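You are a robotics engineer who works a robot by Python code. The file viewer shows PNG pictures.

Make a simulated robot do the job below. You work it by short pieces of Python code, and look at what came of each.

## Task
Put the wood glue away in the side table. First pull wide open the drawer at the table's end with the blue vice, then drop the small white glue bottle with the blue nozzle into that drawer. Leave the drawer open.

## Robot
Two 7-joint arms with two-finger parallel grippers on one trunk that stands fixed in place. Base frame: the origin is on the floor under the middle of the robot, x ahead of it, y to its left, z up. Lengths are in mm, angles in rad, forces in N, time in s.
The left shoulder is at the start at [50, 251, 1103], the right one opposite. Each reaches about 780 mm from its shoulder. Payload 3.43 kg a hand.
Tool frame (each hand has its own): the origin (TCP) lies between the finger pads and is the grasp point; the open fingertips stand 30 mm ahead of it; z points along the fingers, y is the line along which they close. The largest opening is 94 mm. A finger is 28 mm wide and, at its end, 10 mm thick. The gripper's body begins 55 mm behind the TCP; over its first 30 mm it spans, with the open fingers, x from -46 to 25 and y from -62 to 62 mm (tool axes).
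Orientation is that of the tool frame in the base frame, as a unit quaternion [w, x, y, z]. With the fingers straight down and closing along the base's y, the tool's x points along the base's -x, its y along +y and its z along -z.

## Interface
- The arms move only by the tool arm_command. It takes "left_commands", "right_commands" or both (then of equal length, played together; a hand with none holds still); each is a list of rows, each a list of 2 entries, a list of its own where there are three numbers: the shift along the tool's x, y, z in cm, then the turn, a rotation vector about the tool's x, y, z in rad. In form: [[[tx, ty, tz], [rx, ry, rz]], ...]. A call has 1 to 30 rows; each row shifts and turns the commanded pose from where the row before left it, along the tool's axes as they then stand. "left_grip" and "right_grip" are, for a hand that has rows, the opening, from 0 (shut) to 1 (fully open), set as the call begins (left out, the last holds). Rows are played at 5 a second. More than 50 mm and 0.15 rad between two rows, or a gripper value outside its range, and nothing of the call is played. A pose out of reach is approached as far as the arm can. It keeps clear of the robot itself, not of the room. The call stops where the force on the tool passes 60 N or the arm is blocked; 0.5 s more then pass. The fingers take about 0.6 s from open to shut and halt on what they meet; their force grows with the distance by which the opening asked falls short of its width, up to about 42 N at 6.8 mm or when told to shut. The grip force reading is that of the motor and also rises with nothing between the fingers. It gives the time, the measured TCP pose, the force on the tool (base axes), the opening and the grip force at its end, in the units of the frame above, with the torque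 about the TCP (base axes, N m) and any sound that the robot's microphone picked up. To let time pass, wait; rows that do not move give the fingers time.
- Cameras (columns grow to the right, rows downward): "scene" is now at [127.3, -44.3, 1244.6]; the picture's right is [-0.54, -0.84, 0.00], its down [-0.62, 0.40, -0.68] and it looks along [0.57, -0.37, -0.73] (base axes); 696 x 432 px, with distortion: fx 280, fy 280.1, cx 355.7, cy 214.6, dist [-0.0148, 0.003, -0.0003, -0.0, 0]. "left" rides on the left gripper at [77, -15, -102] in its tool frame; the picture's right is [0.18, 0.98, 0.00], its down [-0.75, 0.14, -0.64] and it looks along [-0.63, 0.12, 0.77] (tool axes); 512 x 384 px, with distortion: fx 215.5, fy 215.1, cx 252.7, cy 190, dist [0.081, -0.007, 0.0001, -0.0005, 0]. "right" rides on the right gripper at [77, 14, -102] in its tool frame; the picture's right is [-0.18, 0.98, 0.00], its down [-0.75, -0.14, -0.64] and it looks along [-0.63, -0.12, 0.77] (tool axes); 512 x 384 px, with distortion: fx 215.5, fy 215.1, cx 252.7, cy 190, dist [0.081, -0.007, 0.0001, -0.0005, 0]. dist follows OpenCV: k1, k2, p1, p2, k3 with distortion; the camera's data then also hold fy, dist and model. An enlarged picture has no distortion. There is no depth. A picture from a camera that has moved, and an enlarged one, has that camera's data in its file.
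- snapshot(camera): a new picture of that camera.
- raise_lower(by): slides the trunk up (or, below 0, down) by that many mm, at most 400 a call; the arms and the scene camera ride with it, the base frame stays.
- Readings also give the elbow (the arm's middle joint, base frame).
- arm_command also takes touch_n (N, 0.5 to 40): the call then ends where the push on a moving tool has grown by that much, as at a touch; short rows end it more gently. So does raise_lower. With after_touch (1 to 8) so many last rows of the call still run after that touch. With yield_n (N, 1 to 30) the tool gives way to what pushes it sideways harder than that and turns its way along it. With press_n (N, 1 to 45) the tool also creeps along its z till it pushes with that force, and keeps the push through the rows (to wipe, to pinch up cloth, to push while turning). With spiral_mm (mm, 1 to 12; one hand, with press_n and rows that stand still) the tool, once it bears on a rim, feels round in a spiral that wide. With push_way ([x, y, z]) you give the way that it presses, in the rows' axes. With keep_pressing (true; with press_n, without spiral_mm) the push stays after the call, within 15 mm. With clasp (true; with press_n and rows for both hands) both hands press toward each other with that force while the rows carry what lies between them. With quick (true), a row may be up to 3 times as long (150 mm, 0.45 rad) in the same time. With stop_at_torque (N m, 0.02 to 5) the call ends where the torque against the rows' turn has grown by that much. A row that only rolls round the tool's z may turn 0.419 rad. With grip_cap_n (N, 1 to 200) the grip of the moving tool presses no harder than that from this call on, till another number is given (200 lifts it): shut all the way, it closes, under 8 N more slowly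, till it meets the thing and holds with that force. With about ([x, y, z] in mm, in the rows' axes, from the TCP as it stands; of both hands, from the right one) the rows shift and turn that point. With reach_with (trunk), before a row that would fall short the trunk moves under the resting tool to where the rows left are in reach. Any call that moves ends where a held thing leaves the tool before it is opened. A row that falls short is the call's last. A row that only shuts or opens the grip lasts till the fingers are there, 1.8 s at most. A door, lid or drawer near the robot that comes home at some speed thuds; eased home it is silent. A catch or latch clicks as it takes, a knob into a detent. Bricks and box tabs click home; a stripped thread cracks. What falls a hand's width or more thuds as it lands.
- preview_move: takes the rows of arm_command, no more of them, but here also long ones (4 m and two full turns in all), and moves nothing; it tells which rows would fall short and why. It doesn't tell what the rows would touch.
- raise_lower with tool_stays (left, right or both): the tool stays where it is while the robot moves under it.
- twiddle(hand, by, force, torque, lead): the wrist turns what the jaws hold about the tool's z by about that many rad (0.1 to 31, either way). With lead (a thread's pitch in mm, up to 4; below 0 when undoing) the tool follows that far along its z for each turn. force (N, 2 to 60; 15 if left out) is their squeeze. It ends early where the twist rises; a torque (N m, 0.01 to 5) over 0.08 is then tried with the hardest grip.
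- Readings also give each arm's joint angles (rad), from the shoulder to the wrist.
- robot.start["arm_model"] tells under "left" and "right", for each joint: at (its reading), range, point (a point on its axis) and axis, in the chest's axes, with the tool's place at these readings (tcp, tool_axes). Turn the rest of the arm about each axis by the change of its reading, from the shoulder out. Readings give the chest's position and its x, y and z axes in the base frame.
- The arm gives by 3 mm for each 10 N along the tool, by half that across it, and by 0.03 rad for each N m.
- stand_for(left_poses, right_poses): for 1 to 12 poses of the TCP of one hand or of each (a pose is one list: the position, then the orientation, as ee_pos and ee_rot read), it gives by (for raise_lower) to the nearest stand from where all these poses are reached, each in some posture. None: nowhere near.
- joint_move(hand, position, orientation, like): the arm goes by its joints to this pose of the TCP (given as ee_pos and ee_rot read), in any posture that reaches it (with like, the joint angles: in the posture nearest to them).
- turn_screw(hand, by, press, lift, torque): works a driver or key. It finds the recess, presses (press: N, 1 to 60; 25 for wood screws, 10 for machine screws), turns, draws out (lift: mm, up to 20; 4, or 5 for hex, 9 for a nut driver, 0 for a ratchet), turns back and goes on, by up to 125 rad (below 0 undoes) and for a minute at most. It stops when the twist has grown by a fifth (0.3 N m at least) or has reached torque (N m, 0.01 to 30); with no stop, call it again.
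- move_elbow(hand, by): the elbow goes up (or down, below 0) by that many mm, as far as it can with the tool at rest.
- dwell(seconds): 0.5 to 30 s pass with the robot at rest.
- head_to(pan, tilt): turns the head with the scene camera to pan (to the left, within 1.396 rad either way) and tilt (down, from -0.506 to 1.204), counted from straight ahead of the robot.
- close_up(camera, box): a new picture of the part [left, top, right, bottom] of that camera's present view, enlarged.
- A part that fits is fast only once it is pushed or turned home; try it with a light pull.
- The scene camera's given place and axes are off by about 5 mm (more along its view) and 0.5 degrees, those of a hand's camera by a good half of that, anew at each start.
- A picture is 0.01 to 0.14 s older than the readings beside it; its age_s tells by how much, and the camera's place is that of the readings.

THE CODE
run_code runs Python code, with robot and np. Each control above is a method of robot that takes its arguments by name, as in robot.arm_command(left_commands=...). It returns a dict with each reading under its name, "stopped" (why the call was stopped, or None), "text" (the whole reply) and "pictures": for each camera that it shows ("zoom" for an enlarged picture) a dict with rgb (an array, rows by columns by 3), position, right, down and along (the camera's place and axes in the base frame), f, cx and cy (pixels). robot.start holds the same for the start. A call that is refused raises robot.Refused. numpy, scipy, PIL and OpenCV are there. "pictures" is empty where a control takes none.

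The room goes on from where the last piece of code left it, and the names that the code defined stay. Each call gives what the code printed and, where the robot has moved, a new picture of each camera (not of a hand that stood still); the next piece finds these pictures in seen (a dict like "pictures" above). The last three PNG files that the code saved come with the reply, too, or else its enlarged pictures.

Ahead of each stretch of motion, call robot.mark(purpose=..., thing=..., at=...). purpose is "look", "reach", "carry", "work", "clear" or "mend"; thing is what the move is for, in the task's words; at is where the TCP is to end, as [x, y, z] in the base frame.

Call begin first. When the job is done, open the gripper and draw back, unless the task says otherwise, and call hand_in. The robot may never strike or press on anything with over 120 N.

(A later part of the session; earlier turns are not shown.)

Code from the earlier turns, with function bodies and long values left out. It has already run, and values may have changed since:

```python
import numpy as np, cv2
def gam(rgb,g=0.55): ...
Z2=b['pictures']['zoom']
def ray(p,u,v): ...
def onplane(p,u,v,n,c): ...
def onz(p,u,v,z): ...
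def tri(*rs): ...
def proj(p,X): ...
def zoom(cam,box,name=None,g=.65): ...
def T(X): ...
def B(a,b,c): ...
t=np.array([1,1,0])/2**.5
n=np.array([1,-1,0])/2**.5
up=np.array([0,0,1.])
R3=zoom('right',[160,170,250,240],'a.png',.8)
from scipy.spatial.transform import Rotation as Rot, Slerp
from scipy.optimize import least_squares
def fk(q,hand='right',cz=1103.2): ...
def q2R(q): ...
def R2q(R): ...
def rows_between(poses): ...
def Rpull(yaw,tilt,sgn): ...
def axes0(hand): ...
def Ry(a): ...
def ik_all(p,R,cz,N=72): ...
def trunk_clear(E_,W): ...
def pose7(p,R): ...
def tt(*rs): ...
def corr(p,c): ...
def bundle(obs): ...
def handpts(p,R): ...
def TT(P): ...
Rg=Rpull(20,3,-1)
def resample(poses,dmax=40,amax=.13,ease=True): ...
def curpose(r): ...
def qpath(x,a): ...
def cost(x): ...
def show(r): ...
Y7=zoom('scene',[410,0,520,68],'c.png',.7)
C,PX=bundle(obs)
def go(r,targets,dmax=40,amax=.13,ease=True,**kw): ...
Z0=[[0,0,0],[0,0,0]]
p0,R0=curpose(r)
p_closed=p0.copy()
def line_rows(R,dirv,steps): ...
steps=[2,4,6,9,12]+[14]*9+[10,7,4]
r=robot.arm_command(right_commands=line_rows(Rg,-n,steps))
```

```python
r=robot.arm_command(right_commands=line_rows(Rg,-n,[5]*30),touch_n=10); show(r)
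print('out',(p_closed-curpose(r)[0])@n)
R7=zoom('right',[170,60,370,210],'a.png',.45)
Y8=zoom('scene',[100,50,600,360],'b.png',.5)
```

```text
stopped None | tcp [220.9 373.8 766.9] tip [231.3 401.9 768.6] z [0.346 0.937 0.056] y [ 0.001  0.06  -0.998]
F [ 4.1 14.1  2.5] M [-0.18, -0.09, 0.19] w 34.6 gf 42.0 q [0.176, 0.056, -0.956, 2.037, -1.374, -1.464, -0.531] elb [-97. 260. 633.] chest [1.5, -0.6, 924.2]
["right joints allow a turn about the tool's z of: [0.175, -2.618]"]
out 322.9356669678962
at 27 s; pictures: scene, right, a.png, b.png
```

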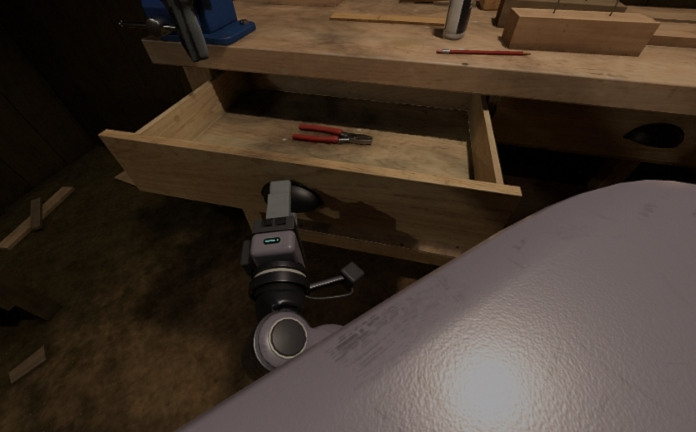

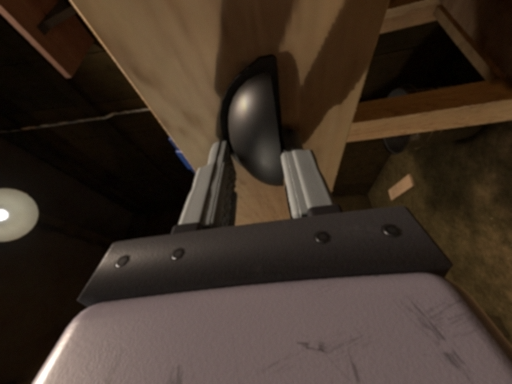

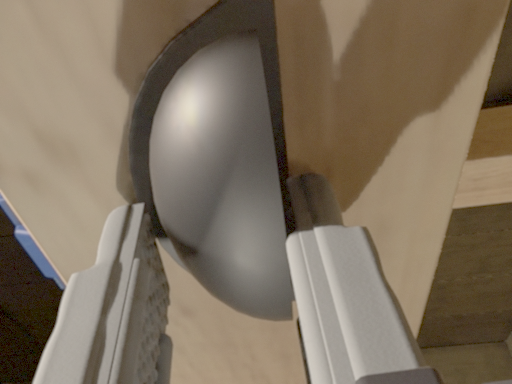

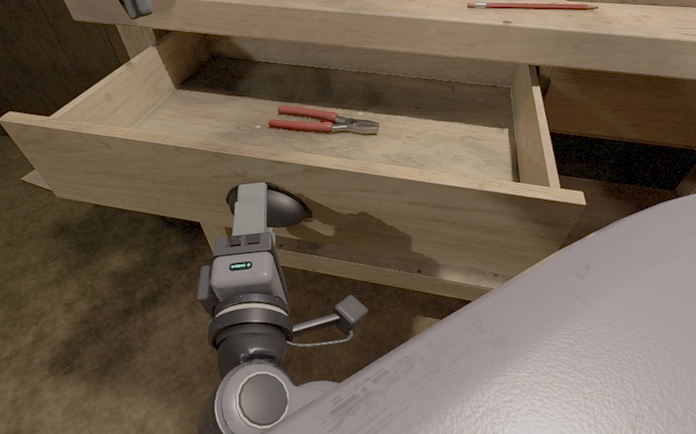

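```python
Yc=corr(Y8,C['s']); face=730-323
print('front top',T(onplane(Yc,0,122,n,face)),T(onplane(Yc,585,204,n,face)))
print('side top R',T(onplane(Yc,549,187,n,face+18)),T(onplane(Yc,560,188,n,face+18)),'L',T(onplane(Yc,60,118,n,face+18)))
for z in (715,722,730,738):
    print(z,'back corners',T(onz(Yc,211,56,z)).round(),T(onz(Yc,510,87,z)).round(),T(onz(Yc,518,180,z)).round(),'pliers',T(onz(Yc,270,125,z+6)).round(),T(onz(Yc,378,128,z+6)).round(),T(onz(Yc,279,108,z+6)).round())
print(robot.preview_move(right_commands=line_rows(Rg,-n,[5]*22))['text'])
```

```text
front top [525.304 407.    826.881] [-85.494 407.    828.38 ]
side top R [-57.626 425.    827.448] [-67.044 425.    828.032] L [461.593 425.    829.695]
715 back corners [527. 849. 715.] [-75. 848. 715.] [-73. 575. 715.] pliers [309. 622. 721.] [138. 651. 721.] [313. 674. 721.]
722 back corners [517. 834. 722.] [-72. 834. 722.] [-70. 566. 722.] pliers [303. 611. 728.] [137. 640. 728.] [307. 663. 728.]
730 back corners [507. 817. 730.] [-69. 817. 730.] [-67. 556. 730.] pliers [298. 600. 736.] [135. 628. 736.] [301. 650. 736.]
738 back corners [496. 800. 738.] [-66. 800. 738.] [-64. 546. 738.] pliers [292. 588. 744.] [133. 615. 744.] [296. 637. 744.]
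right hand would fall short: row 18, 19, 20, 21, 22 (row 18: the arm would meet the robot's body; short by 5.0 mm and 0.0 rad; the last pose is in reach with the trunk moved by 100.0 mm; with reach_with the robot looks for a place from which the rows are in reach)
at 27 s; pictures: scene
```

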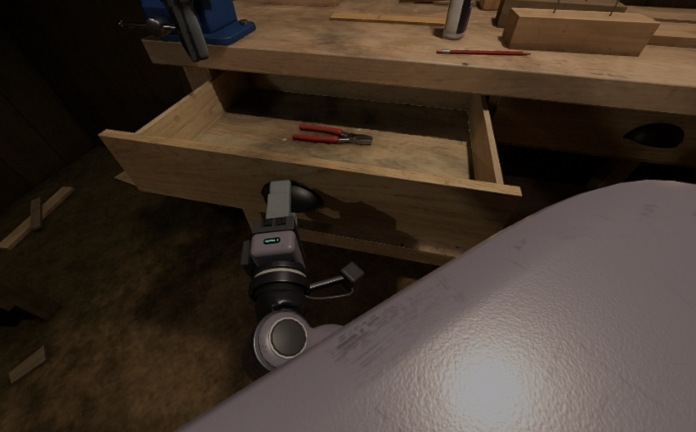

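```python
r=robot.arm_command(right_commands=line_rows(Rg,-n,[4]*18),touch_n=7); show(r)
print('out',(p_closed-curpose(r)[0])@n)
R7=zoom('right',[170,60,370,210],'a.png',.45)
Y11=zoom('scene',[60,50,600,380],'b.png',.5)
```

```text
stopped stopped in row 17 (right hand): the force on the tool changed by as much as was asked; the commanded pose now lies on the row's line, as far along as the tool got | tcp [219.8 309.  769. ] tip [230.1 337.1 770.8] z [0.346 0.937 0.059] y [ 0.001  0.062 -0.998]
F [-1.1 -5.2  5.4] M [-0.14, 0.16, 0.25] w 33.2 gf 41.9 q [0.265, 0.019, -1.208, 1.998, -1.426, -1.714, -0.527] elb [-73. 264. 640.] chest [-1.1, 0.6, 924.4]
["right joints allow a turn about the tool's z of: [0.349, -2.443]", "stopped in row 17 (right hand): the force on the tool changed by as much as was asked; the commanded pose now lies on the row's line, as far along as the tool got"]
out 387.706648124584
at 31 s; pictures: scene, right, a.png, b.png
```

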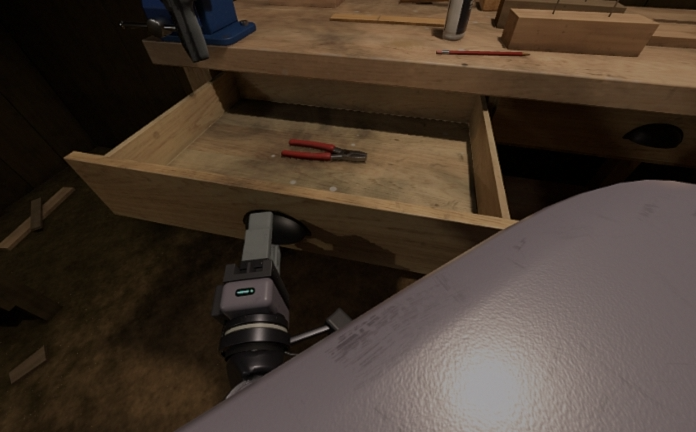

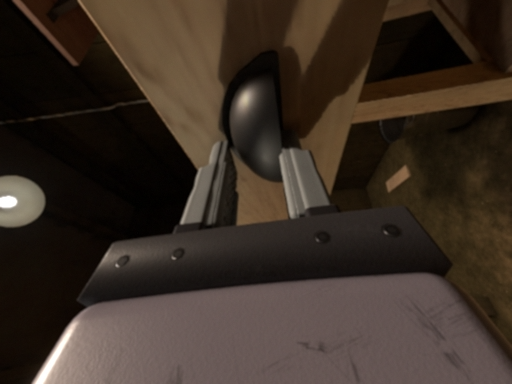

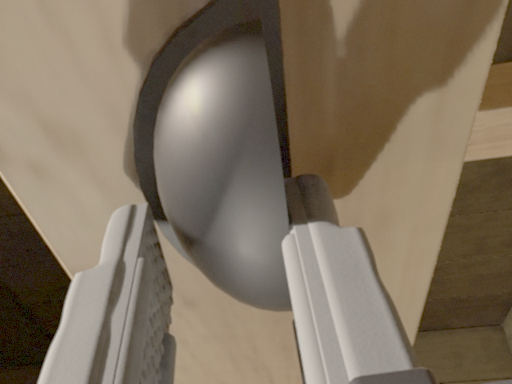

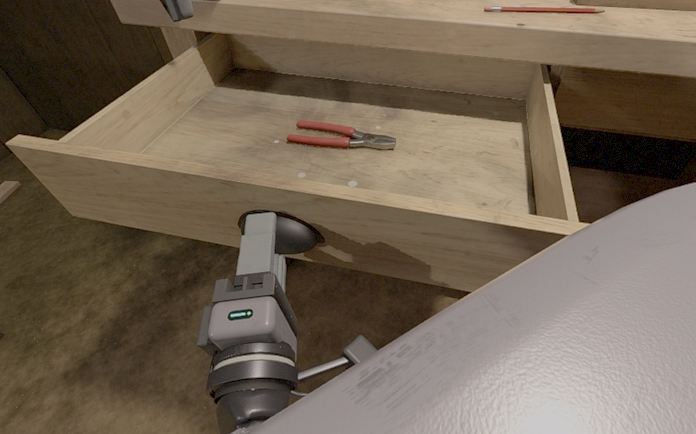

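```python
H=879.0
Z2c,Y7c,R3c,Y11c=corr(Z2,C['s']),corr(Y7,C['s']),corr(R3,C['r']),corr(Y11,C['s'])
print('Z2',[T(onz(Z2c,u,v,H+3))[:2].round() for u,v in[(284,314),(290,324),(312,332),(332,327),(341,314)]])
print('Y7',[T(onz(Y7c,u,v,H+3))[:2].round() for u,v in[(206,236),(222,256),(270,264),(315,256),(338,235)]])
print('R3',[T(onz(R3c,u,v,H+5))[:2].round() for u,v in[(335,150),(322,124),(290,111),(260,118),(230,136)]])
# silhouette fit of a superellipse prism
sil=[(Z2c,309,195),(Z2c,288,295),(Z2c,377,185),(Z2c,349,297),(Y7c,249,10),(Y7c,213,190),(Y7c,402,10),(Y7c,352,200),(R3c,332,165),(R3c,308,295),(R3c,203,175),(R3c,165,298)]
def outline(x,e=2.4,N=90):
    ph=np.linspace(0,2*np.pi,N); a=x[2]*np.sign(np.cos(ph))*abs(np.cos(ph))**(2/e); b=x[3]*np.sign(np.sin(ph))*abs(np.sin(ph))**(2/e)
    L=np.array([np.sin(x[4]),np.cos(x[4])]); Wd=np.array([L[1],-L[0]]); return x[:2]+a[:,None]*L+b[:,None]*Wd
basepts=[T(onz(Z2c,u,v,H+4))[:2] for u,v in[(290,324),(312,332),(332,327)]]+[T(onz(R3c,u,v,H+6))[:2] for u,v in[(322,124),(290,111),(260,118),(230,136)]]
def f(x):
    O=outline(x,N=400); res=[]
    for p,u,v in sil:
        o_,d=ray(p,u,v); o_=T(o_)[:2]; d=T(d)[:2]; d/=np.linalg.norm(d); w=(O-o_)@np.array([d[1],-d[0]])
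        res.append(w.max() if abs(w.max())<abs(w.min()) else w.min())
    for b_ in basepts: res.append(.7*np.linalg.norm(O-b_,axis=1).min())
    return res
ob=least_squares(f,[0,842,28,18,-.4]); print(ob.x,np.degrees(ob.x[4]),np.round(ob.fun,1))
bc=ob.x[:2]
for nm,u,v in[('tip',373,52),('cap top',363,100),('cap bottom',357,125),('shoulder',344,180)]:
    print(nm,tt(ray(Z2c,u,v),(B(bc[0],bc[1],H),up)))
print('block',[T(onz(Z2c,u,v,H)).round() for u,v in[(461,365),(449,322),(441,266)]],tt(ray(Z2c,487,293),(onz(Z2c,461,365,H),up)))
print('rule',T(onz(Z2c,290,263,H)))
for z in(722,730): print('floor',[T(onz(Y11c,u,v,z)).round() for u,v in[(233,68),(525,100),(530,212)]],'pliers',[T(onz(Y11c,u,v,z+6)).round() for u,v in[(288,138),(395,143),(297,123)]])
print('front',T(onz(Y11c,5,144,828)),T(onz(Y11c,560,234,828)))
sh=dict(Y11c); sh['position']=Y11c['position']+62*n
print(tt(ray(Yc,258.5,126.5),ray(sh,276,141.5)))
```

```text
Z2 [array([ 24., 827.]), array([ 19., 813.]), array([  2., 805.]), array([-12., 815.]), array([-18., 837.])]
Y7 [array([ 24., 826.]), array([ 18., 805.]), array([  3., 800.]), array([-12., 812.]), array([-20., 838.])]
R3 [array([ 23., 818.]), array([ 10., 807.]), array([ -5., 809.]), array([-14., 820.]), array([-20., 837.])]
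[  0.473 839.885  35.55   21.394  -0.238] -13.628292893188162 [ 0.7  0.3 -0.5 -0.3 -0.8 -0.6  0.8  0.3 -0.   0.5 -0.4  0.2  0.1  1.3
  0.2  0.6  0.4  0.4  0.1]
tip (array([   0.9,  839.9, 1053.7]), [0.4, 0.4])
cap top (array([   0.6,  839.9, 1026.4]), [0.1, 0.1])
cap bottom (array([   0.7,  839.9, 1011.4]), [0.2, 0.2])
shoulder (array([  0.8, 839.9, 976.4]), [0.4, 0.4])
block [array([-103.,  787.,  879.]), array([-99., 848., 879.]), array([-98., 942., 879.])] (array([-102.9,  786.8,  932.6]), [0.0, 0.0])
rule [ 22.501 919.877 879.   ]
floor [array([521., 773., 722.]), array([-72., 773., 722.]), array([-64., 478., 722.])] pliers [array([306., 556., 728.]), array([137., 580., 728.]), array([308., 599., 728.])]
floor [array([510., 758., 730.]), array([-69., 758., 730.]), array([-61., 470., 730.])] pliers [array([300., 546., 736.]), array([135., 569., 736.]), array([302., 588., 736.])]
front [529.893 348.073 828.   ] [-49.498 345.922 828.   ]
(array([322.2, 607.6, 725.5]), [0.6, 0.6])
at 31 s; pictures: none, as the robot has not moved
```

```python
def Rside(yaw,pitch):
    yaw,pitch=np.radians([yaw,pitch]); h=n*np.cos(yaw)+t*np.sin(yaw)
    z=h*np.cos(pitch)-up*np.sin(pitch); x=h*np.sin(pitch)+up*np.cos(pitch); return np.c_[x,np.cross(z,x),z]
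for czz in (1120,1180):
  for nm,p,R in [('pre',B(35,735,995),Rside(-18,25)),('grasp',B(3,833,943),Rside(-18,25)),('over',B(30,520,960),Rside(0,115)),('place0',B(30,490,772),Rside(0,115)),('place45',B(60,470,772),Rside(45,115)),('place90',B(100,450,772),Rside(90,115))]:
    sol=ik_all(p,R,czz)
    for br in (-1,1):
        ss=[x for x in sol if x[0][5]*br>0]
        if ss:
            b=max(ss,key=lambda x:x[3]); print(czz,nm,br,len(ss),b[0],T(b[1]).round(),round(b[3],2))
p0,R0=curpose(r)
print(robot.preview_move(right_commands=rows_between([(p0,R0),(p0-12*n-10*t,R0),(p0-22*n-45*t,R0),(p0-28*n-80*t,R0)]))['text'])
```

```text
1120 pre -1 45 [ 0.641  0.199  0.105  1.642 -0.73  -1.476 -2.469] [-51. 390. 898.] 0.53
1120 pre 1 37 [0.649 0.137 0.164 1.642 2.358 1.431 0.625] [-36. 381. 897.] 0.5
1120 grasp -1 56 [ 0.731  0.484 -0.057  1.194 -0.486 -1.235 -2.192] [-104.  445.  937.] 0.77
1120 grasp 1 47 [0.797 0.156 0.436 1.194 2.279 1.018 0.651] [-24. 408. 928.] 0.56
1120 over -1 28 [ 2.024  1.133 -2.124  1.663  2.159 -1.565 -1.925] [-234.  492. 1172.] 0.44
1120 over 1 31 [ 2.024  1.133 -2.124  1.663 -0.983  1.565  1.217] [-234.  492. 1172.] 0.44
1120 place0 -1 24 [ 1.215  1.096 -1.682  1.615  1.821 -1.283 -1.943] [-222.  495. 1064.] 0.72
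1120 place0 1 24 [ 1.215  1.096 -1.682  1.615 -1.321  1.283  1.199] [-222.  495. 1064.] 0.72
1120 place45 -1 16 [ 1.361  0.837 -1.858  1.567  1.723 -1.454 -2.442] [-142.  507. 1070.] 0.55
1120 place45 1 16 [ 1.445  0.816 -1.983  1.567 -1.356  1.393  0.688] [-135.  509. 1085.] 0.58
1120 place90 -1 13 [ 1.495  0.574 -2.061  1.598  1.598 -1.465 -2.9  ] [ -64.  499. 1091.] 0.1
1120 place90 1 14 [ 1.495  0.574 -2.061  1.598 -1.543  1.465  0.242] [ -64.  499. 1091.] 0.5
1180 pre -1 42 [ 0.524  0.249  0.045  1.59  -0.698 -1.411 -2.295] [-80. 380. 940.] 0.6
1180 pre 1 34 [0.537 0.127 0.167 1.59  2.342 1.325 0.752] [-53. 361. 937.] 0.52
1180 grasp -1 56 [ 0.671  0.462 -0.074  1.089 -0.541 -1.123 -2.061] [-107.  434.  983.] 0.86
1180 grasp 1 48 [0.711 0.2   0.366 1.089 2.277 0.946 0.839] [-45. 404. 972.] 0.59
1180 over -1 29 [ 1.817  1.137 -2.052  1.651  2.073 -1.458 -1.957] [-229.  497. 1205.] 0.51
1180 over 1 30 [ 1.817  1.137 -2.052  1.651 -1.069  1.458  1.184] [-229.  497. 1205.] 0.51
1180 place0 -1 33 [ 1.061  1.007 -1.646  1.469  1.78  -1.197 -2.019] [-205.  491. 1093.] 0.81
1180 place0 1 34 [ 1.061  1.007 -1.646  1.469 -1.361  1.197  1.123] [-205.  491. 1093.] 0.81
1180 place45 -1 21 [ 1.135  0.775 -1.713  1.42   1.593 -1.431 -2.498] [-135.  494. 1082.] 0.5
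1180 place45 1 21 [ 1.211  0.763 -1.833  1.42  -1.483  1.373  0.64 ] [-128.  498. 1095.] 0.63
1180 place90 -1 15 [ 1.398  0.489 -2.142  1.452  1.581 -1.334 -2.933] [ -43.  488. 1123.] 0.07
1180 place90 1 21 [ 1.282  0.541 -1.953  1.452 -1.689  1.451  0.202] [ -62.  488. 1097.] 0.56
right hand would fall short: row 1, 2, 3 (row 1: the arm would meet the robot's body; short by 7.0 mm and 0.0 rad; no clear posture reaches the last pose from here; it does with the tool turned by [-0.227, -0.471, 0.017] rad about the base axes; with reach_with the robot looks for a place from which the rows are in reach)
at 31 s; pictures: scene
```

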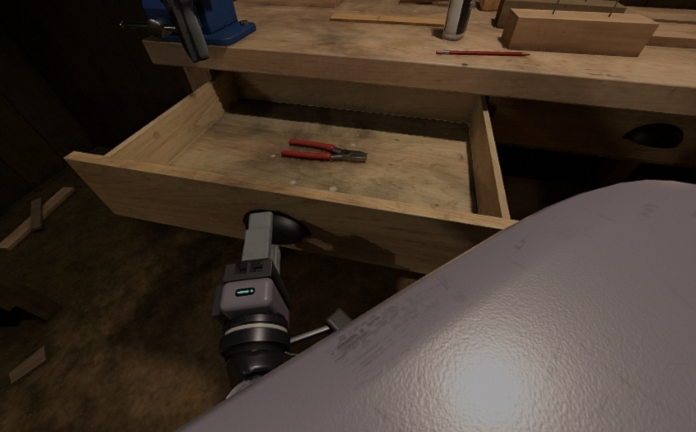

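```python
p0,R0=curpose(r); W=p0-190*R0[:,2]
def swing(a): 
    R=Rot.from_rotvec(up*np.radians(a)).as_matrix()@R0; return (W+a/20*np.array([4,8,0])+190*R[:,2],R)
out=[swing(a) for a in (0,3,8,13,17.5,20)]
for p,R in out: print(T(p+30*R[:,2]+14*R[:,0]).round())
print(robot.preview_move(right_commands=rows_between(out))['text'])
```

```text
[217. 342. 771.]
[229. 338. 771.]
[249. 330. 771.]
[268. 321. 771.]
[285. 311. 771.]
[294. 305. 771.]
every row is in reach
at 31 s; pictures: scene
```

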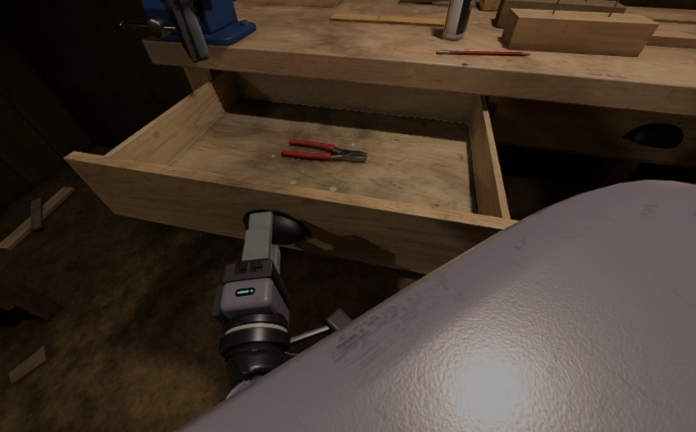

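```python
robot.mark(purpose='clear',thing='drawer at the end with the blue vice',at=out[-1][0].round().tolist())
r=robot.arm_command(right_commands=[Z0]+rows_between(out),right_grip=1.0); show(r)
Y12=zoom('scene',[60,50,600,380],'b.png',.5)
```

```text
stopped None | tcp [286.2 274.9 763.8] tip [305.4 297.8 765.5] z [0.642 0.765 0.057] y [ 0.02   0.058 -0.998]
F [-0.1  0.1 -0.1] M [0.03, -0.01, 0.01] w 93.9 gf 0.1 q [0.326, 0.012, -1.243, 1.958, -1.227, -1.457, -0.478] elb [-60. 273. 644.] chest [-0.7, 0.4, 924.4]
["right joints allow a turn about the tool's z of: [0.524, -2.793]"]
at 33 s; pictures: scene, right, b.png
```

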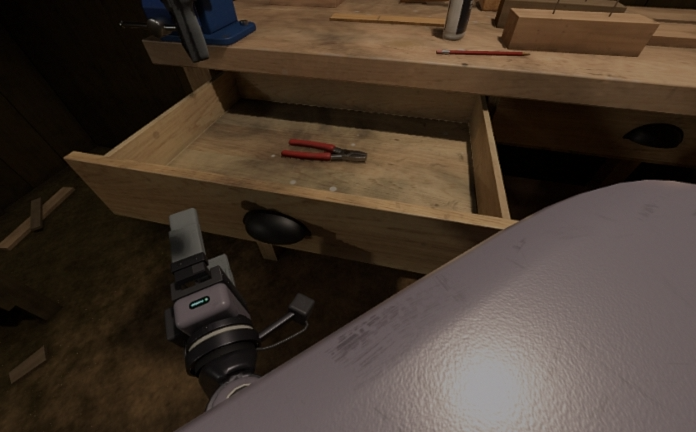

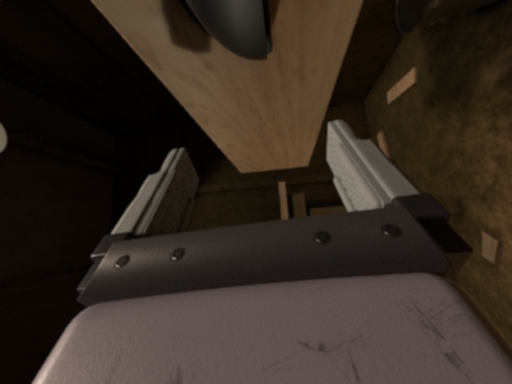

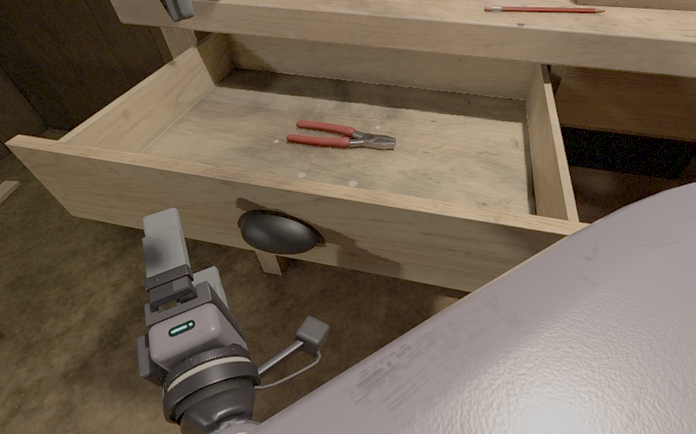

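```python
p0,R0=curpose(r)
robot.mark(purpose='reach',thing='small white glue bottle with the blue nozzle',at=(p0+275*up).round().tolist())
r=robot.raise_lower(by=275); show(r)
S2=robot.snapshot(camera='scene')['pictures']['scene']
uv=proj(S2,B(0,840,965))[0]; print(uv)
X1=zoom('scene',[uv[0]-80,uv[1]-50,uv[0]+80,uv[1]+50],'a.png',.7)
X2=zoom('scene',[100,40,620,365],'b.png',.6)
```

```text
stopped None | tcp [ 286.9  275.  1039. ] tip [ 306.1  298.  1040.6] z [0.641 0.766 0.054] y [ 0.017  0.056 -0.998]
F [-0.8  0.4 -0.5] M [0.0, -0.02, -0.01] w 93.9 gf 0.1 q [0.337, 0.017, -1.25, 1.96, -1.218, -1.47, -0.475] elb [-60. 277. 921.] chest [-0.0, 0.7, 1198.6]
[434.635 120.058]
at 37 s; pictures: scene, right, left, a.png, b.png
```

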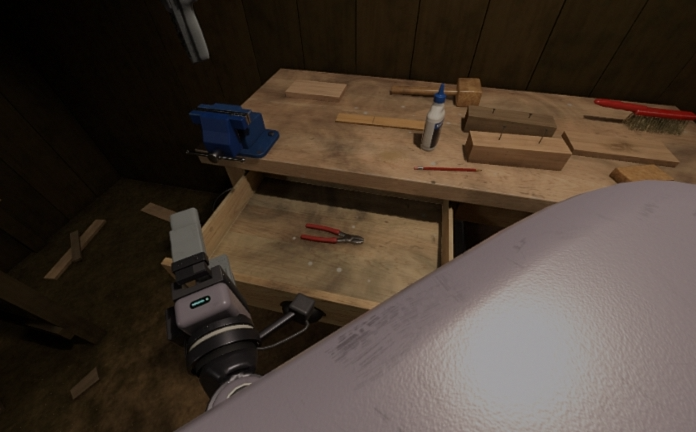

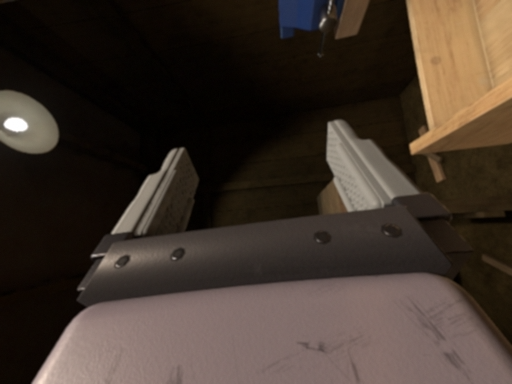

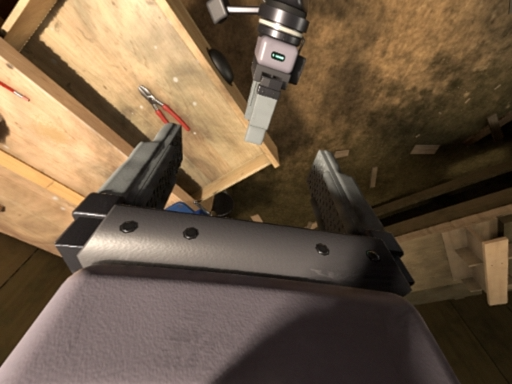

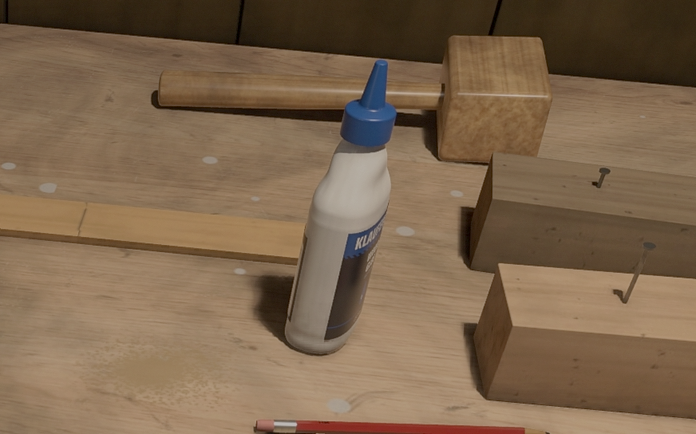

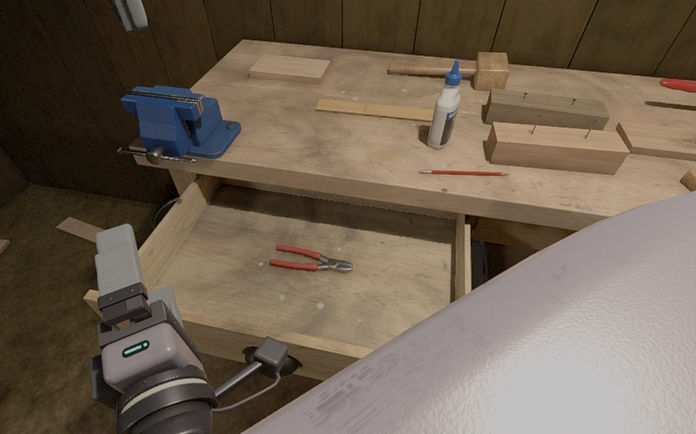

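```python
cz=1198.6
X1c=corr(X1,C['s'])
print('nozzle',tt(ray(X1c,381,62),ray(Z2c,373,52)))
def bez(P,u):
    P=[np.array(p,float) for p in P]
    while len(P)>1: P=[a*(1-u)+b*u for a,b in zip(P[:-1],P[1:])]
    return P[0]
def curve(P,Ra,Rb,u0=0,u1=1,N=30):
    sl=Slerp([0,1],Rot.from_matrix([Ra,Rb])); out=[]
    for u in np.linspace(0,1,N+1):
        a=np.clip((u-u0)/(u1-u0),0,1); out.append((bez(P,u),sl(a).as_matrix()))
    return out
Rb=Rside(-18,25); hb=n*np.cos(np.radians(-18))+t*np.sin(np.radians(-18))
pb=B(0.5,840,940)-6*hb; preb=pb-105*Rb[:,2]
p0,R0=curpose(r)
reach=resample(curve([p0,B(230,480,1045),preb-110*Rb[:,2],preb],R0,Rb,0.05,.95)); print(len(reach))
def track(path,q,verbose=True):
    for p,R in path:
        sol=ik_all(p,R,cz,N=360)
        if not sol: print('none'); continue
        b=min(sol,key=lambda x:np.sum((x[0]-q)**2)); d=np.abs(b[0]-q).max(); q=b[0]
        if verbose: print(T(p).round(),q.round(2),T(b[1]).round(),round(d,2))
    return q
q=track(reach+[(pb,Rb)],np.array(r['right_joint angles']),False); print(q)
for yaw in (0,-18,30):
    Rp=Rside(yaw,115); pp_=B(30,470,772)
    carry=resample(curve([pb,pb+110*up,B(30,470,1150),pp_+110*up],Rb,Rp,.15,.9))
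    print(yaw,len(carry))
    if yaw==0: track(carry,q)
    allp=reach[::2]+[reach[-1],(pb,Rb)]+carry[2::2]+[carry[-1],(pp_,Rp)]
    print(len(reach[::2])+1,len(allp)-1,robot.preview_move(right_commands=rows_between(allp))['text'])
```

```text
nozzle (array([   1.2,  840. , 1053.7]), [0.0, 0.0])
17
[ 0.797  0.726 -0.701  1.03  -0.165 -1.185 -1.693]
0 18
[  2. 834. 940.] [ 0.8   0.73 -0.7   1.03 -0.17 -1.19 -1.69] [-151.  470. 1048.] 0.0
[  3. 831. 959.] [ 0.8   0.76 -0.7   1.1  -0.14 -1.24 -1.72] [-158.  473. 1053.] 0.07
[  4. 810. 990.] [ 0.79  0.81 -0.67  1.28 -0.07 -1.37 -1.78] [-174.  475. 1059.] 0.18
[   6.  789. 1007.] [ 0.8   0.85 -0.62  1.39  0.08 -1.49 -1.88] [-183.  478. 1067.] 0.15
[   8.  765. 1022.] [ 0.82  0.88 -0.59  1.48  0.22 -1.61 -1.95] [-189.  480. 1075.] 0.14
[  10.  738. 1034.] [ 0.83  0.89 -0.54  1.56  0.34 -1.74 -2.  ] [-191.  482. 1079.] 0.13
[  12.  709. 1044.] [ 0.84  0.89 -0.49  1.63  0.46 -1.87 -2.02] [-191.  483. 1081.] 0.13
[  14.  677. 1050.] [ 0.84  0.89 -0.45  1.68  0.58 -1.99 -2.01] [-190.  483. 1082.] 0.12
[  17.  646. 1053.] [ 0.94  0.99 -0.61  1.73  0.86 -2.   -1.87] [-209.  490. 1111.] 0.29
[  19.  614. 1052.] [ 1.01  1.05 -0.71  1.78  1.08 -2.   -1.77] [-219.  492. 1127.] 0.22
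[  21.  583. 1047.] [ 1.02  1.08 -0.74  1.82  1.25 -2.   -1.71] [-225.  491. 1131.] 0.16
[  24.  555. 1036.] [ 0.97  1.08 -0.71  1.85  1.37 -1.99 -1.66] [-229.  489. 1125.] 0.12
[  26.  529. 1021.] [ 0.9   1.08 -0.68  1.87  1.47 -1.97 -1.64] [-233.  485. 1116.] 0.1
[  27.  507. 1000.] [ 0.83  1.09 -0.68  1.87  1.56 -1.91 -1.65] [-239.  481. 1109.] 0.09
[ 29. 489. 973.] [ 0.74  1.08 -0.68  1.84  1.61 -1.85 -1.69] [-242.  475. 1097.] 0.09
[ 29. 477. 939.] [ 0.67  1.06 -0.71  1.8   1.63 -1.78 -1.75] [-244.  469. 1086.] 0.07
[ 30. 471. 901.] [ 0.61  1.04 -0.75  1.78  1.57 -1.7  -1.78] [-245.  464. 1074.] 0.08
[ 30. 470. 882.] [ 0.58  1.02 -0.76  1.75  1.53 -1.66 -1.81] [-244.  461. 1067.] 0.03
10 20 every row is in reach
-18 18
10 20 every row is in reach
30 19
10 21 every row is in reach
at 37 s; pictures: scene
```

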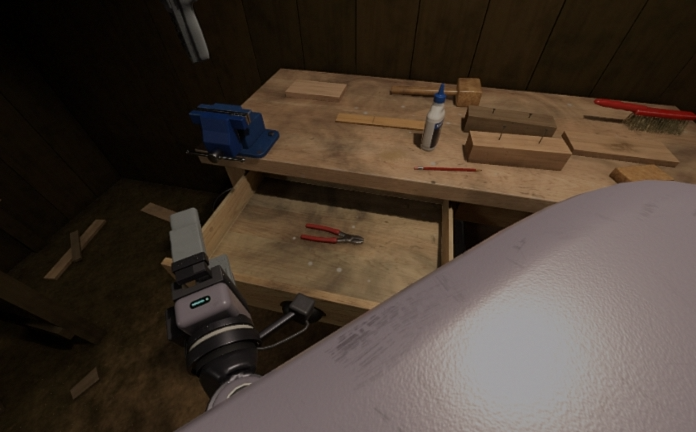

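```python
robot.mark(purpose='reach',thing='small white glue bottle with the blue nozzle',at=pb.round().tolist())
r=robot.arm_command(right_commands=rows_between(reach)); show(r)
R8=zoom('right',[120,0,400,210],'a.png',.8)
print(proj(corr(R8,C['r']),[B(.5,840,H)-34*hb,B(.5,840,960)-34*hb,B(.5,840,1011)]))
X3=zoom('scene',[340,70,540,200],'b.png',.7)
```

```text
stopped None | tcp [ 32.7 743.2 983.3] tip [ 24.3 769.  970.4] z [-0.28   0.859 -0.429] y [-0.95  -0.311 -0.002]
F [ 0.8 -0.1  0.6] M [0.01, 0.02, -0.02] w 93.9 gf 0.0 q [0.7, 0.789, -0.688, 1.515, -0.138, -1.58, -1.7] elb [-175.  464. 1041.] chest [-0.0, 0.7, 1198.7]
["right joints allow a turn about the tool's z of: [5.585, -1.571]"]
[[267.932 306.081]
 [245.659 215.5  ]
 [213.643  44.108]]
at 41 s; pictures: scene, right, a.png, b.png
```

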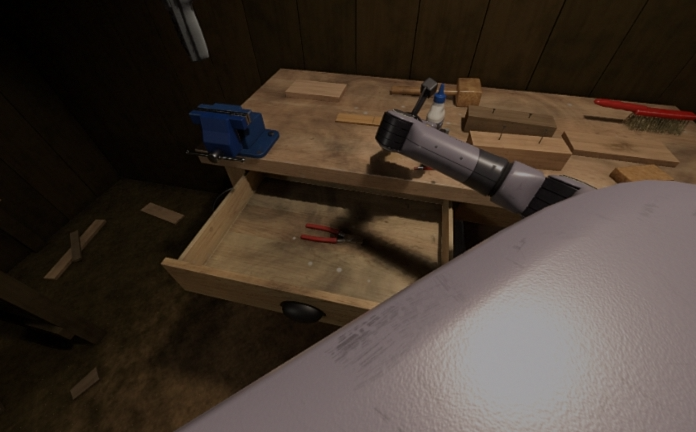

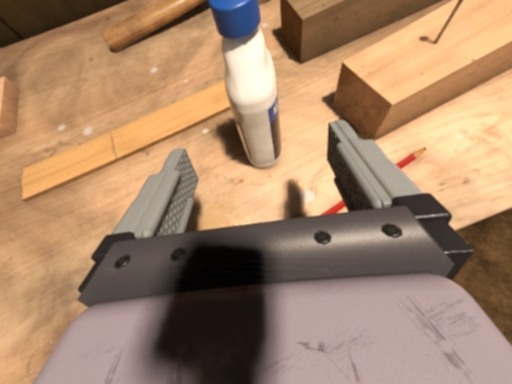

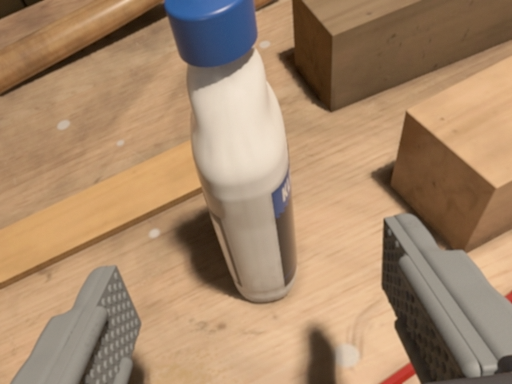

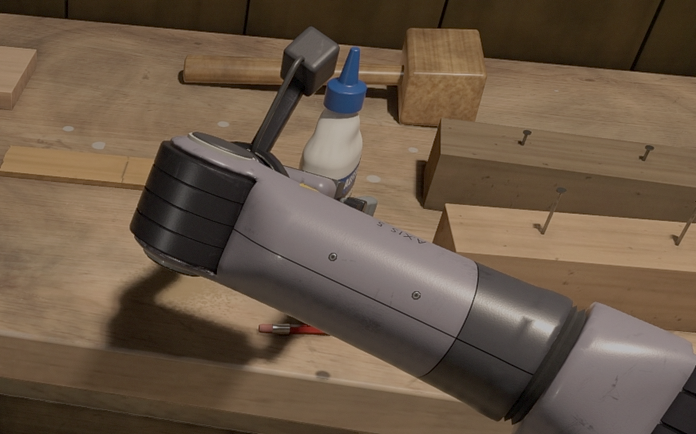

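```python
r=go(r,[(pb,Rb)],dmax=25)
r=robot.arm_command(right_commands=[Z0],right_grip=0.0,grip_cap_n=20); show(r)
```

```text
stopped None | tcp [  3.3 836.5 940.4] tip [ -5.  862.5 927.8] z [-0.276  0.865 -0.419] y [-0.953 -0.302  0.003]
F [-0.  -0.3  0.1] M [0.02, 0.02, 0.0] w 93.9 gf 0.0 q [0.801, 0.726, -0.707, 1.023, -0.168, -1.175, -1.691] elb [-150.  469. 1048.] chest [-0.0, 0.7, 1198.7]
["right joints allow a turn about the tool's z of: [5.411, -1.571]"]
stopped None | tcp [  3.  836.6 940.6] tip [ -5.2 862.6 928.1] z [-0.274  0.866 -0.418] y [-0.954 -0.301  0.   ]
F [-0.2 -0.5  0. ] M [0.02, -0.04, 0.0] w 45.7 gf 21.1 q [0.799, 0.728, -0.707, 1.025, -0.166, -1.175, -1.691] elb [-150.  469. 1048.] chest [-0.0, 0.7, 1198.6]
["right joints allow a turn about the tool's z of: [5.411, -1.571]"]
at 46 s; pictures: scene, right
```

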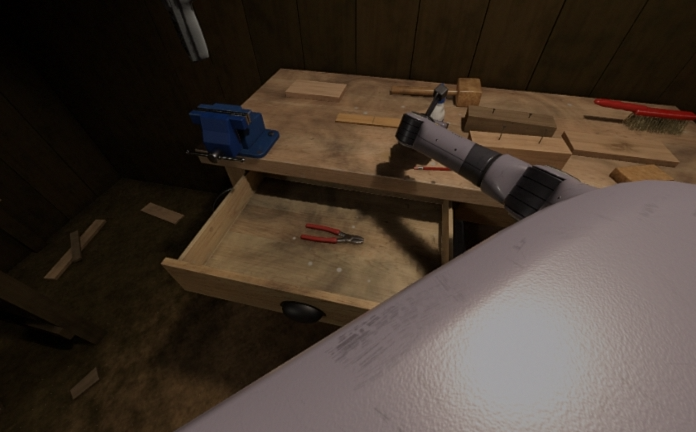

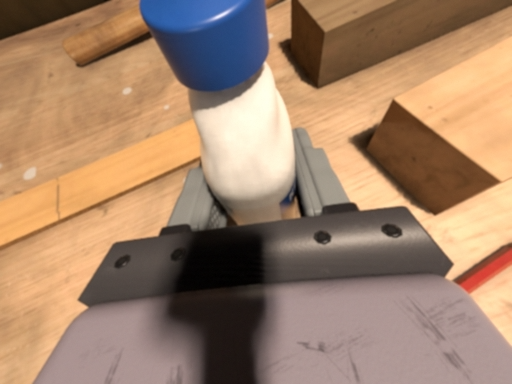

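```python
p0,R0=curpose(r); Rp=Rside(0,114.7); pl=B(35,478,763)
wb=np.cross(up,hb)
BP=np.array([B(1.5,840,z)+a*hb+b*wb for z,ra,rb_ in((879,35,23),(976,35,23),(1026,15,15),(1054,4,4)) for a,b in((ra,0),(-ra,0),(0,rb_),(0,-rb_))]); BP=(BP-p0)@R0
carry=resample(curve([p0,p0+110*up,B(35,455,1090),pl+40*up],R0,Rp,.12,.85,N=60),dmax=30,amax=.11); print(len(carry))
boxes={'table':([-900,677,835],[650,1300,887]),'front':([-90,345,700],[530,366,829]),'side':([-78,345,700],[-62,780,829])}
mins={k:1e9 for k in boxes}
for i,(p,R) in enumerate(carry):
    P=TT(np.r_[p+BP@R.T,handpts(p,R)]); d={k:np.linalg.norm(np.maximum(0,np.maximum(np.array(a)-P,P-np.array(b))),axis=1).min().round() for k,(a,b) in boxes.items()}
    if i>1: mins={k:min(mins[k],d[k]) for k in d}
print(mins)
pv=robot.preview_move(right_commands=rows_between(carry+[(pl-10*up,Rp)]))['text']; print(pv)
assert 'every row' in pv and min(mins.values())>25
robot.mark(purpose='carry',thing='small white glue bottle with the blue nozzle',at=pl.round().tolist())
r=robot.arm_command(right_commands=rows_between(carry)); show(r)
X4=zoom('scene',[300,150,520,320],'a.png',.6)
X5=zoom('left',[0,0,240,180],'b.png',.8)
```

```text
22
{'table': np.float64(29.0), 'front': np.float64(50.0), 'side': np.float64(38.0)}
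every row is in reach
stopped None | tcp [ 35.4 476.4 804.7] tip [ 35.4 463.6 777.5] z [ 0.    -0.425 -0.905] y [-1.    -0.003  0.001]
F [-0.5  0.1 -2.5] M [0.0, -0.02, -0.02] w 45.6 gf 20.7 q [0.565, 0.937, -0.899, 1.552, 1.456, -1.508, -1.936] elb [-226.  457. 1046.] chest [0.1, 0.5, 1198.4]
["right joints allow a turn about the tool's z of: [4.887, -1.047]"]
at 51 s; pictures: scene, right, a.png, b.png
```

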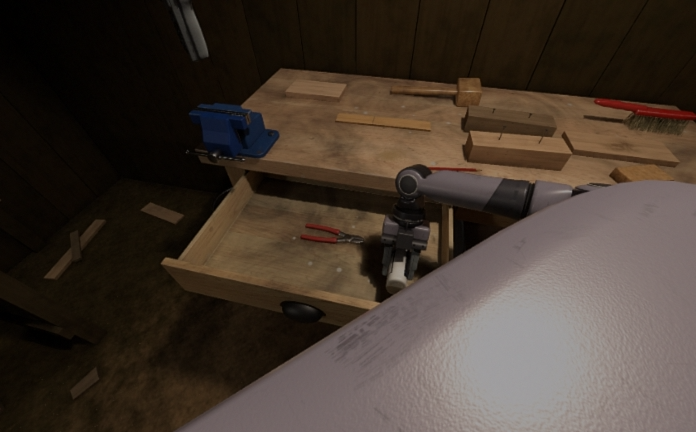

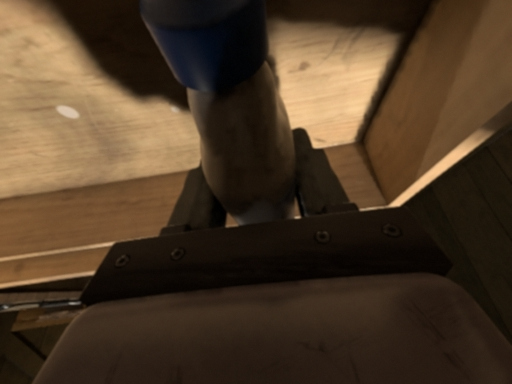

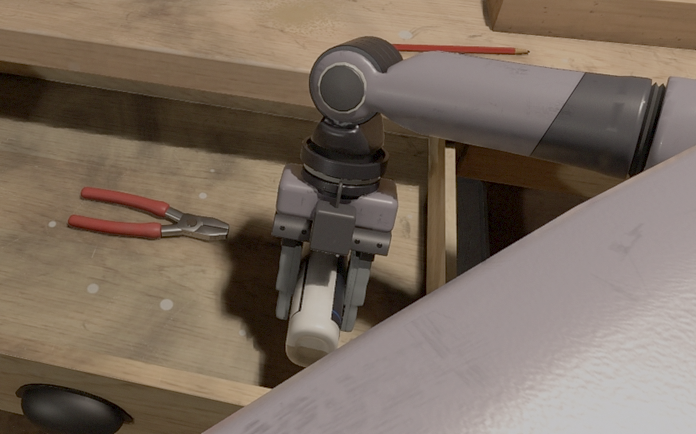

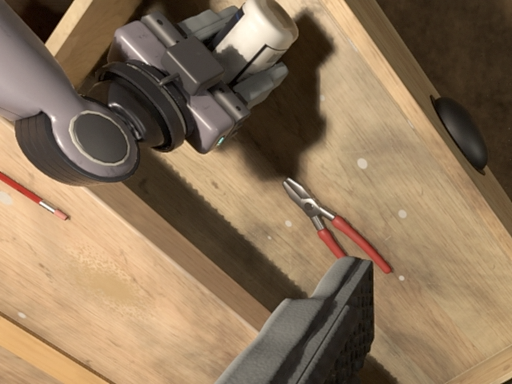

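```python
r=robot.arm_command(right_commands=line_rows(Rp,-up,[5]*6+[4,3,3]+[2]*7),touch_n=2.5); show(r)
X4=zoom('scene',[300,150,520,320],'a.png',.6)
```

```text
stopped stopped in row 15 (right hand): the force on the tool changed by as much as was asked; the commanded pose now lies on the row's line, as far along as the tool got | tcp [ 36.6 474.6 757.7] tip [ 36.6 461.9 730.5] z [ 0.    -0.425 -0.905] y [-1.    -0.003  0.001]
F [ 0.1 -0.5 -2.6] M [0.03, 0.01, -0.02] w 45.6 gf 20.6 q [0.532, 0.86, -0.929, 1.415, 1.405, -1.436, -2.014] elb [-213.  446. 1026.] chest [0.1, 0.6, 1198.3]
["right joints allow a turn about the tool's z of: [5.061, -0.873]", "stopped in row 15 (right hand): the force on the tool changed by as much as was asked; the commanded pose now lies on the row's line, as far along as the tool got"]
at 54 s; pictures: scene, right, a.png
```

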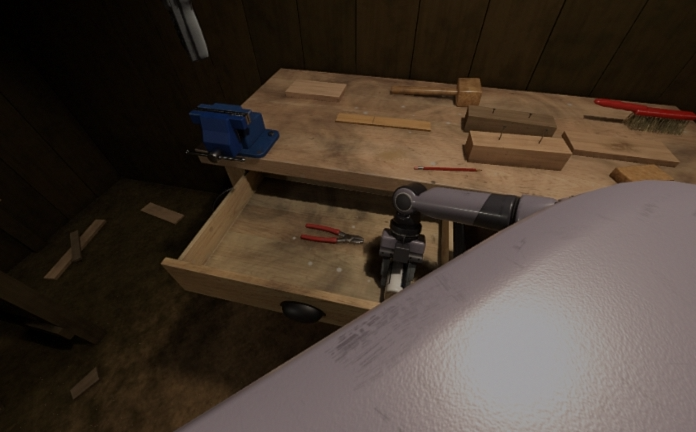

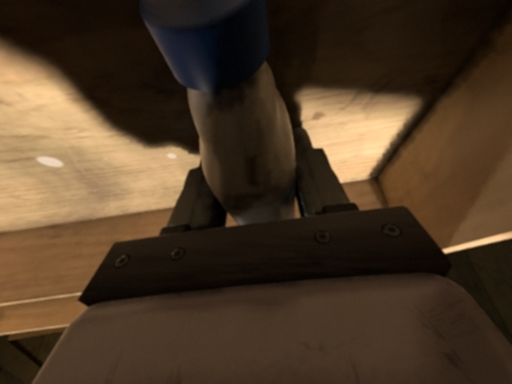

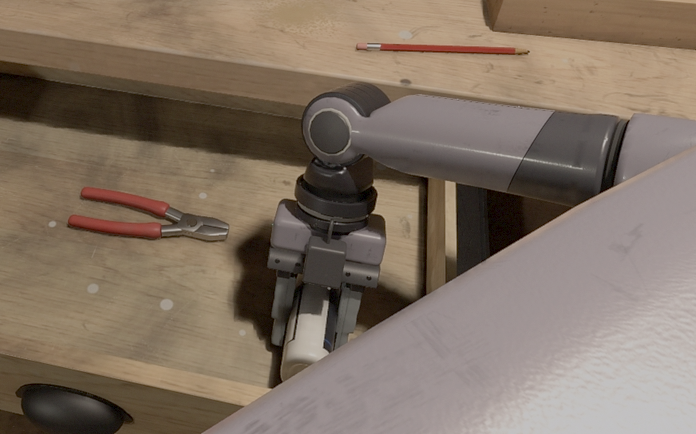

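```python
p0,R0=curpose(r)
rows=[Z0]*3+line_rows(Rp,up,[6,12,20,30,35,35,35,30,17])
print(robot.preview_move(right_commands=rows)['text'])
robot.mark(purpose='clear',thing='small white glue bottle with the blue nozzle',at=(p0+220*up).round().tolist())
r=robot.arm_command(right_commands=rows,right_grip=1.0); show(r)
X6=zoom('scene',[100,40,620,365],'a.png',.6)
X7=zoom('left',[0,0,240,180],'b.png',.8)
```

```text
every row is in reach
stopped None | tcp [ 34.3 477.1 976.5] tip [ 34.3 464.3 949.3] z [ 0.    -0.425 -0.905] y [-1.    -0.003  0.001]
F [-0.1  0.4  0.2] M [0.0, 0.04, 0.0] w 93.7 gf 0.0 q [0.782, 1.072, -0.726, 1.822, 1.703, -1.838, -1.682] elb [-240.  477. 1101.] chest [-0.0, 0.7, 1198.4]
["right joints allow a turn about the tool's z of: [4.712, -1.222]"]
at 58 s; pictures: scene, right, a.png, b.png
```

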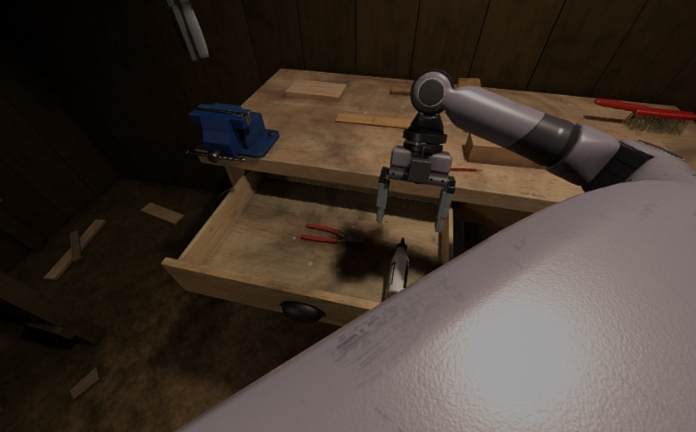

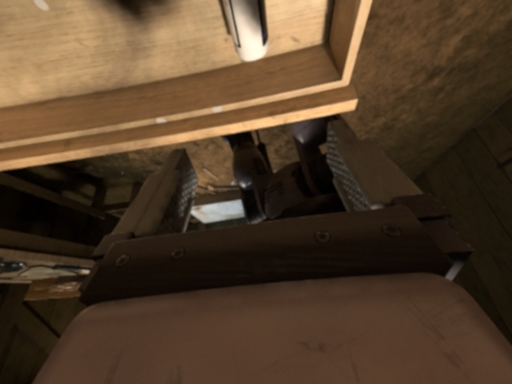

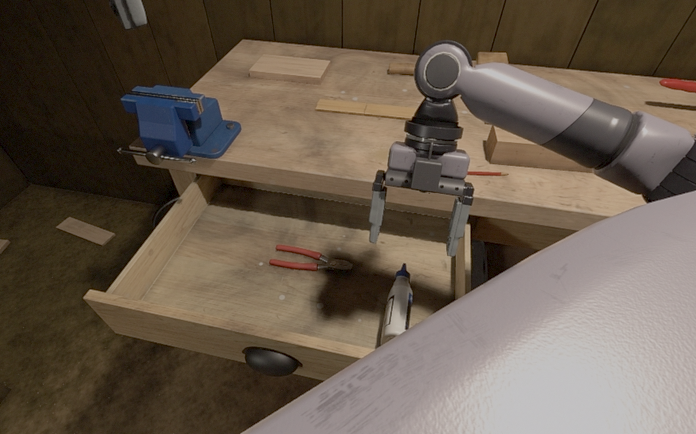

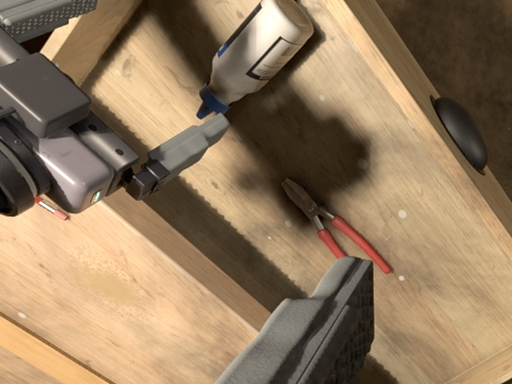

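Request:
hand_in()

```text
Handed in.
```

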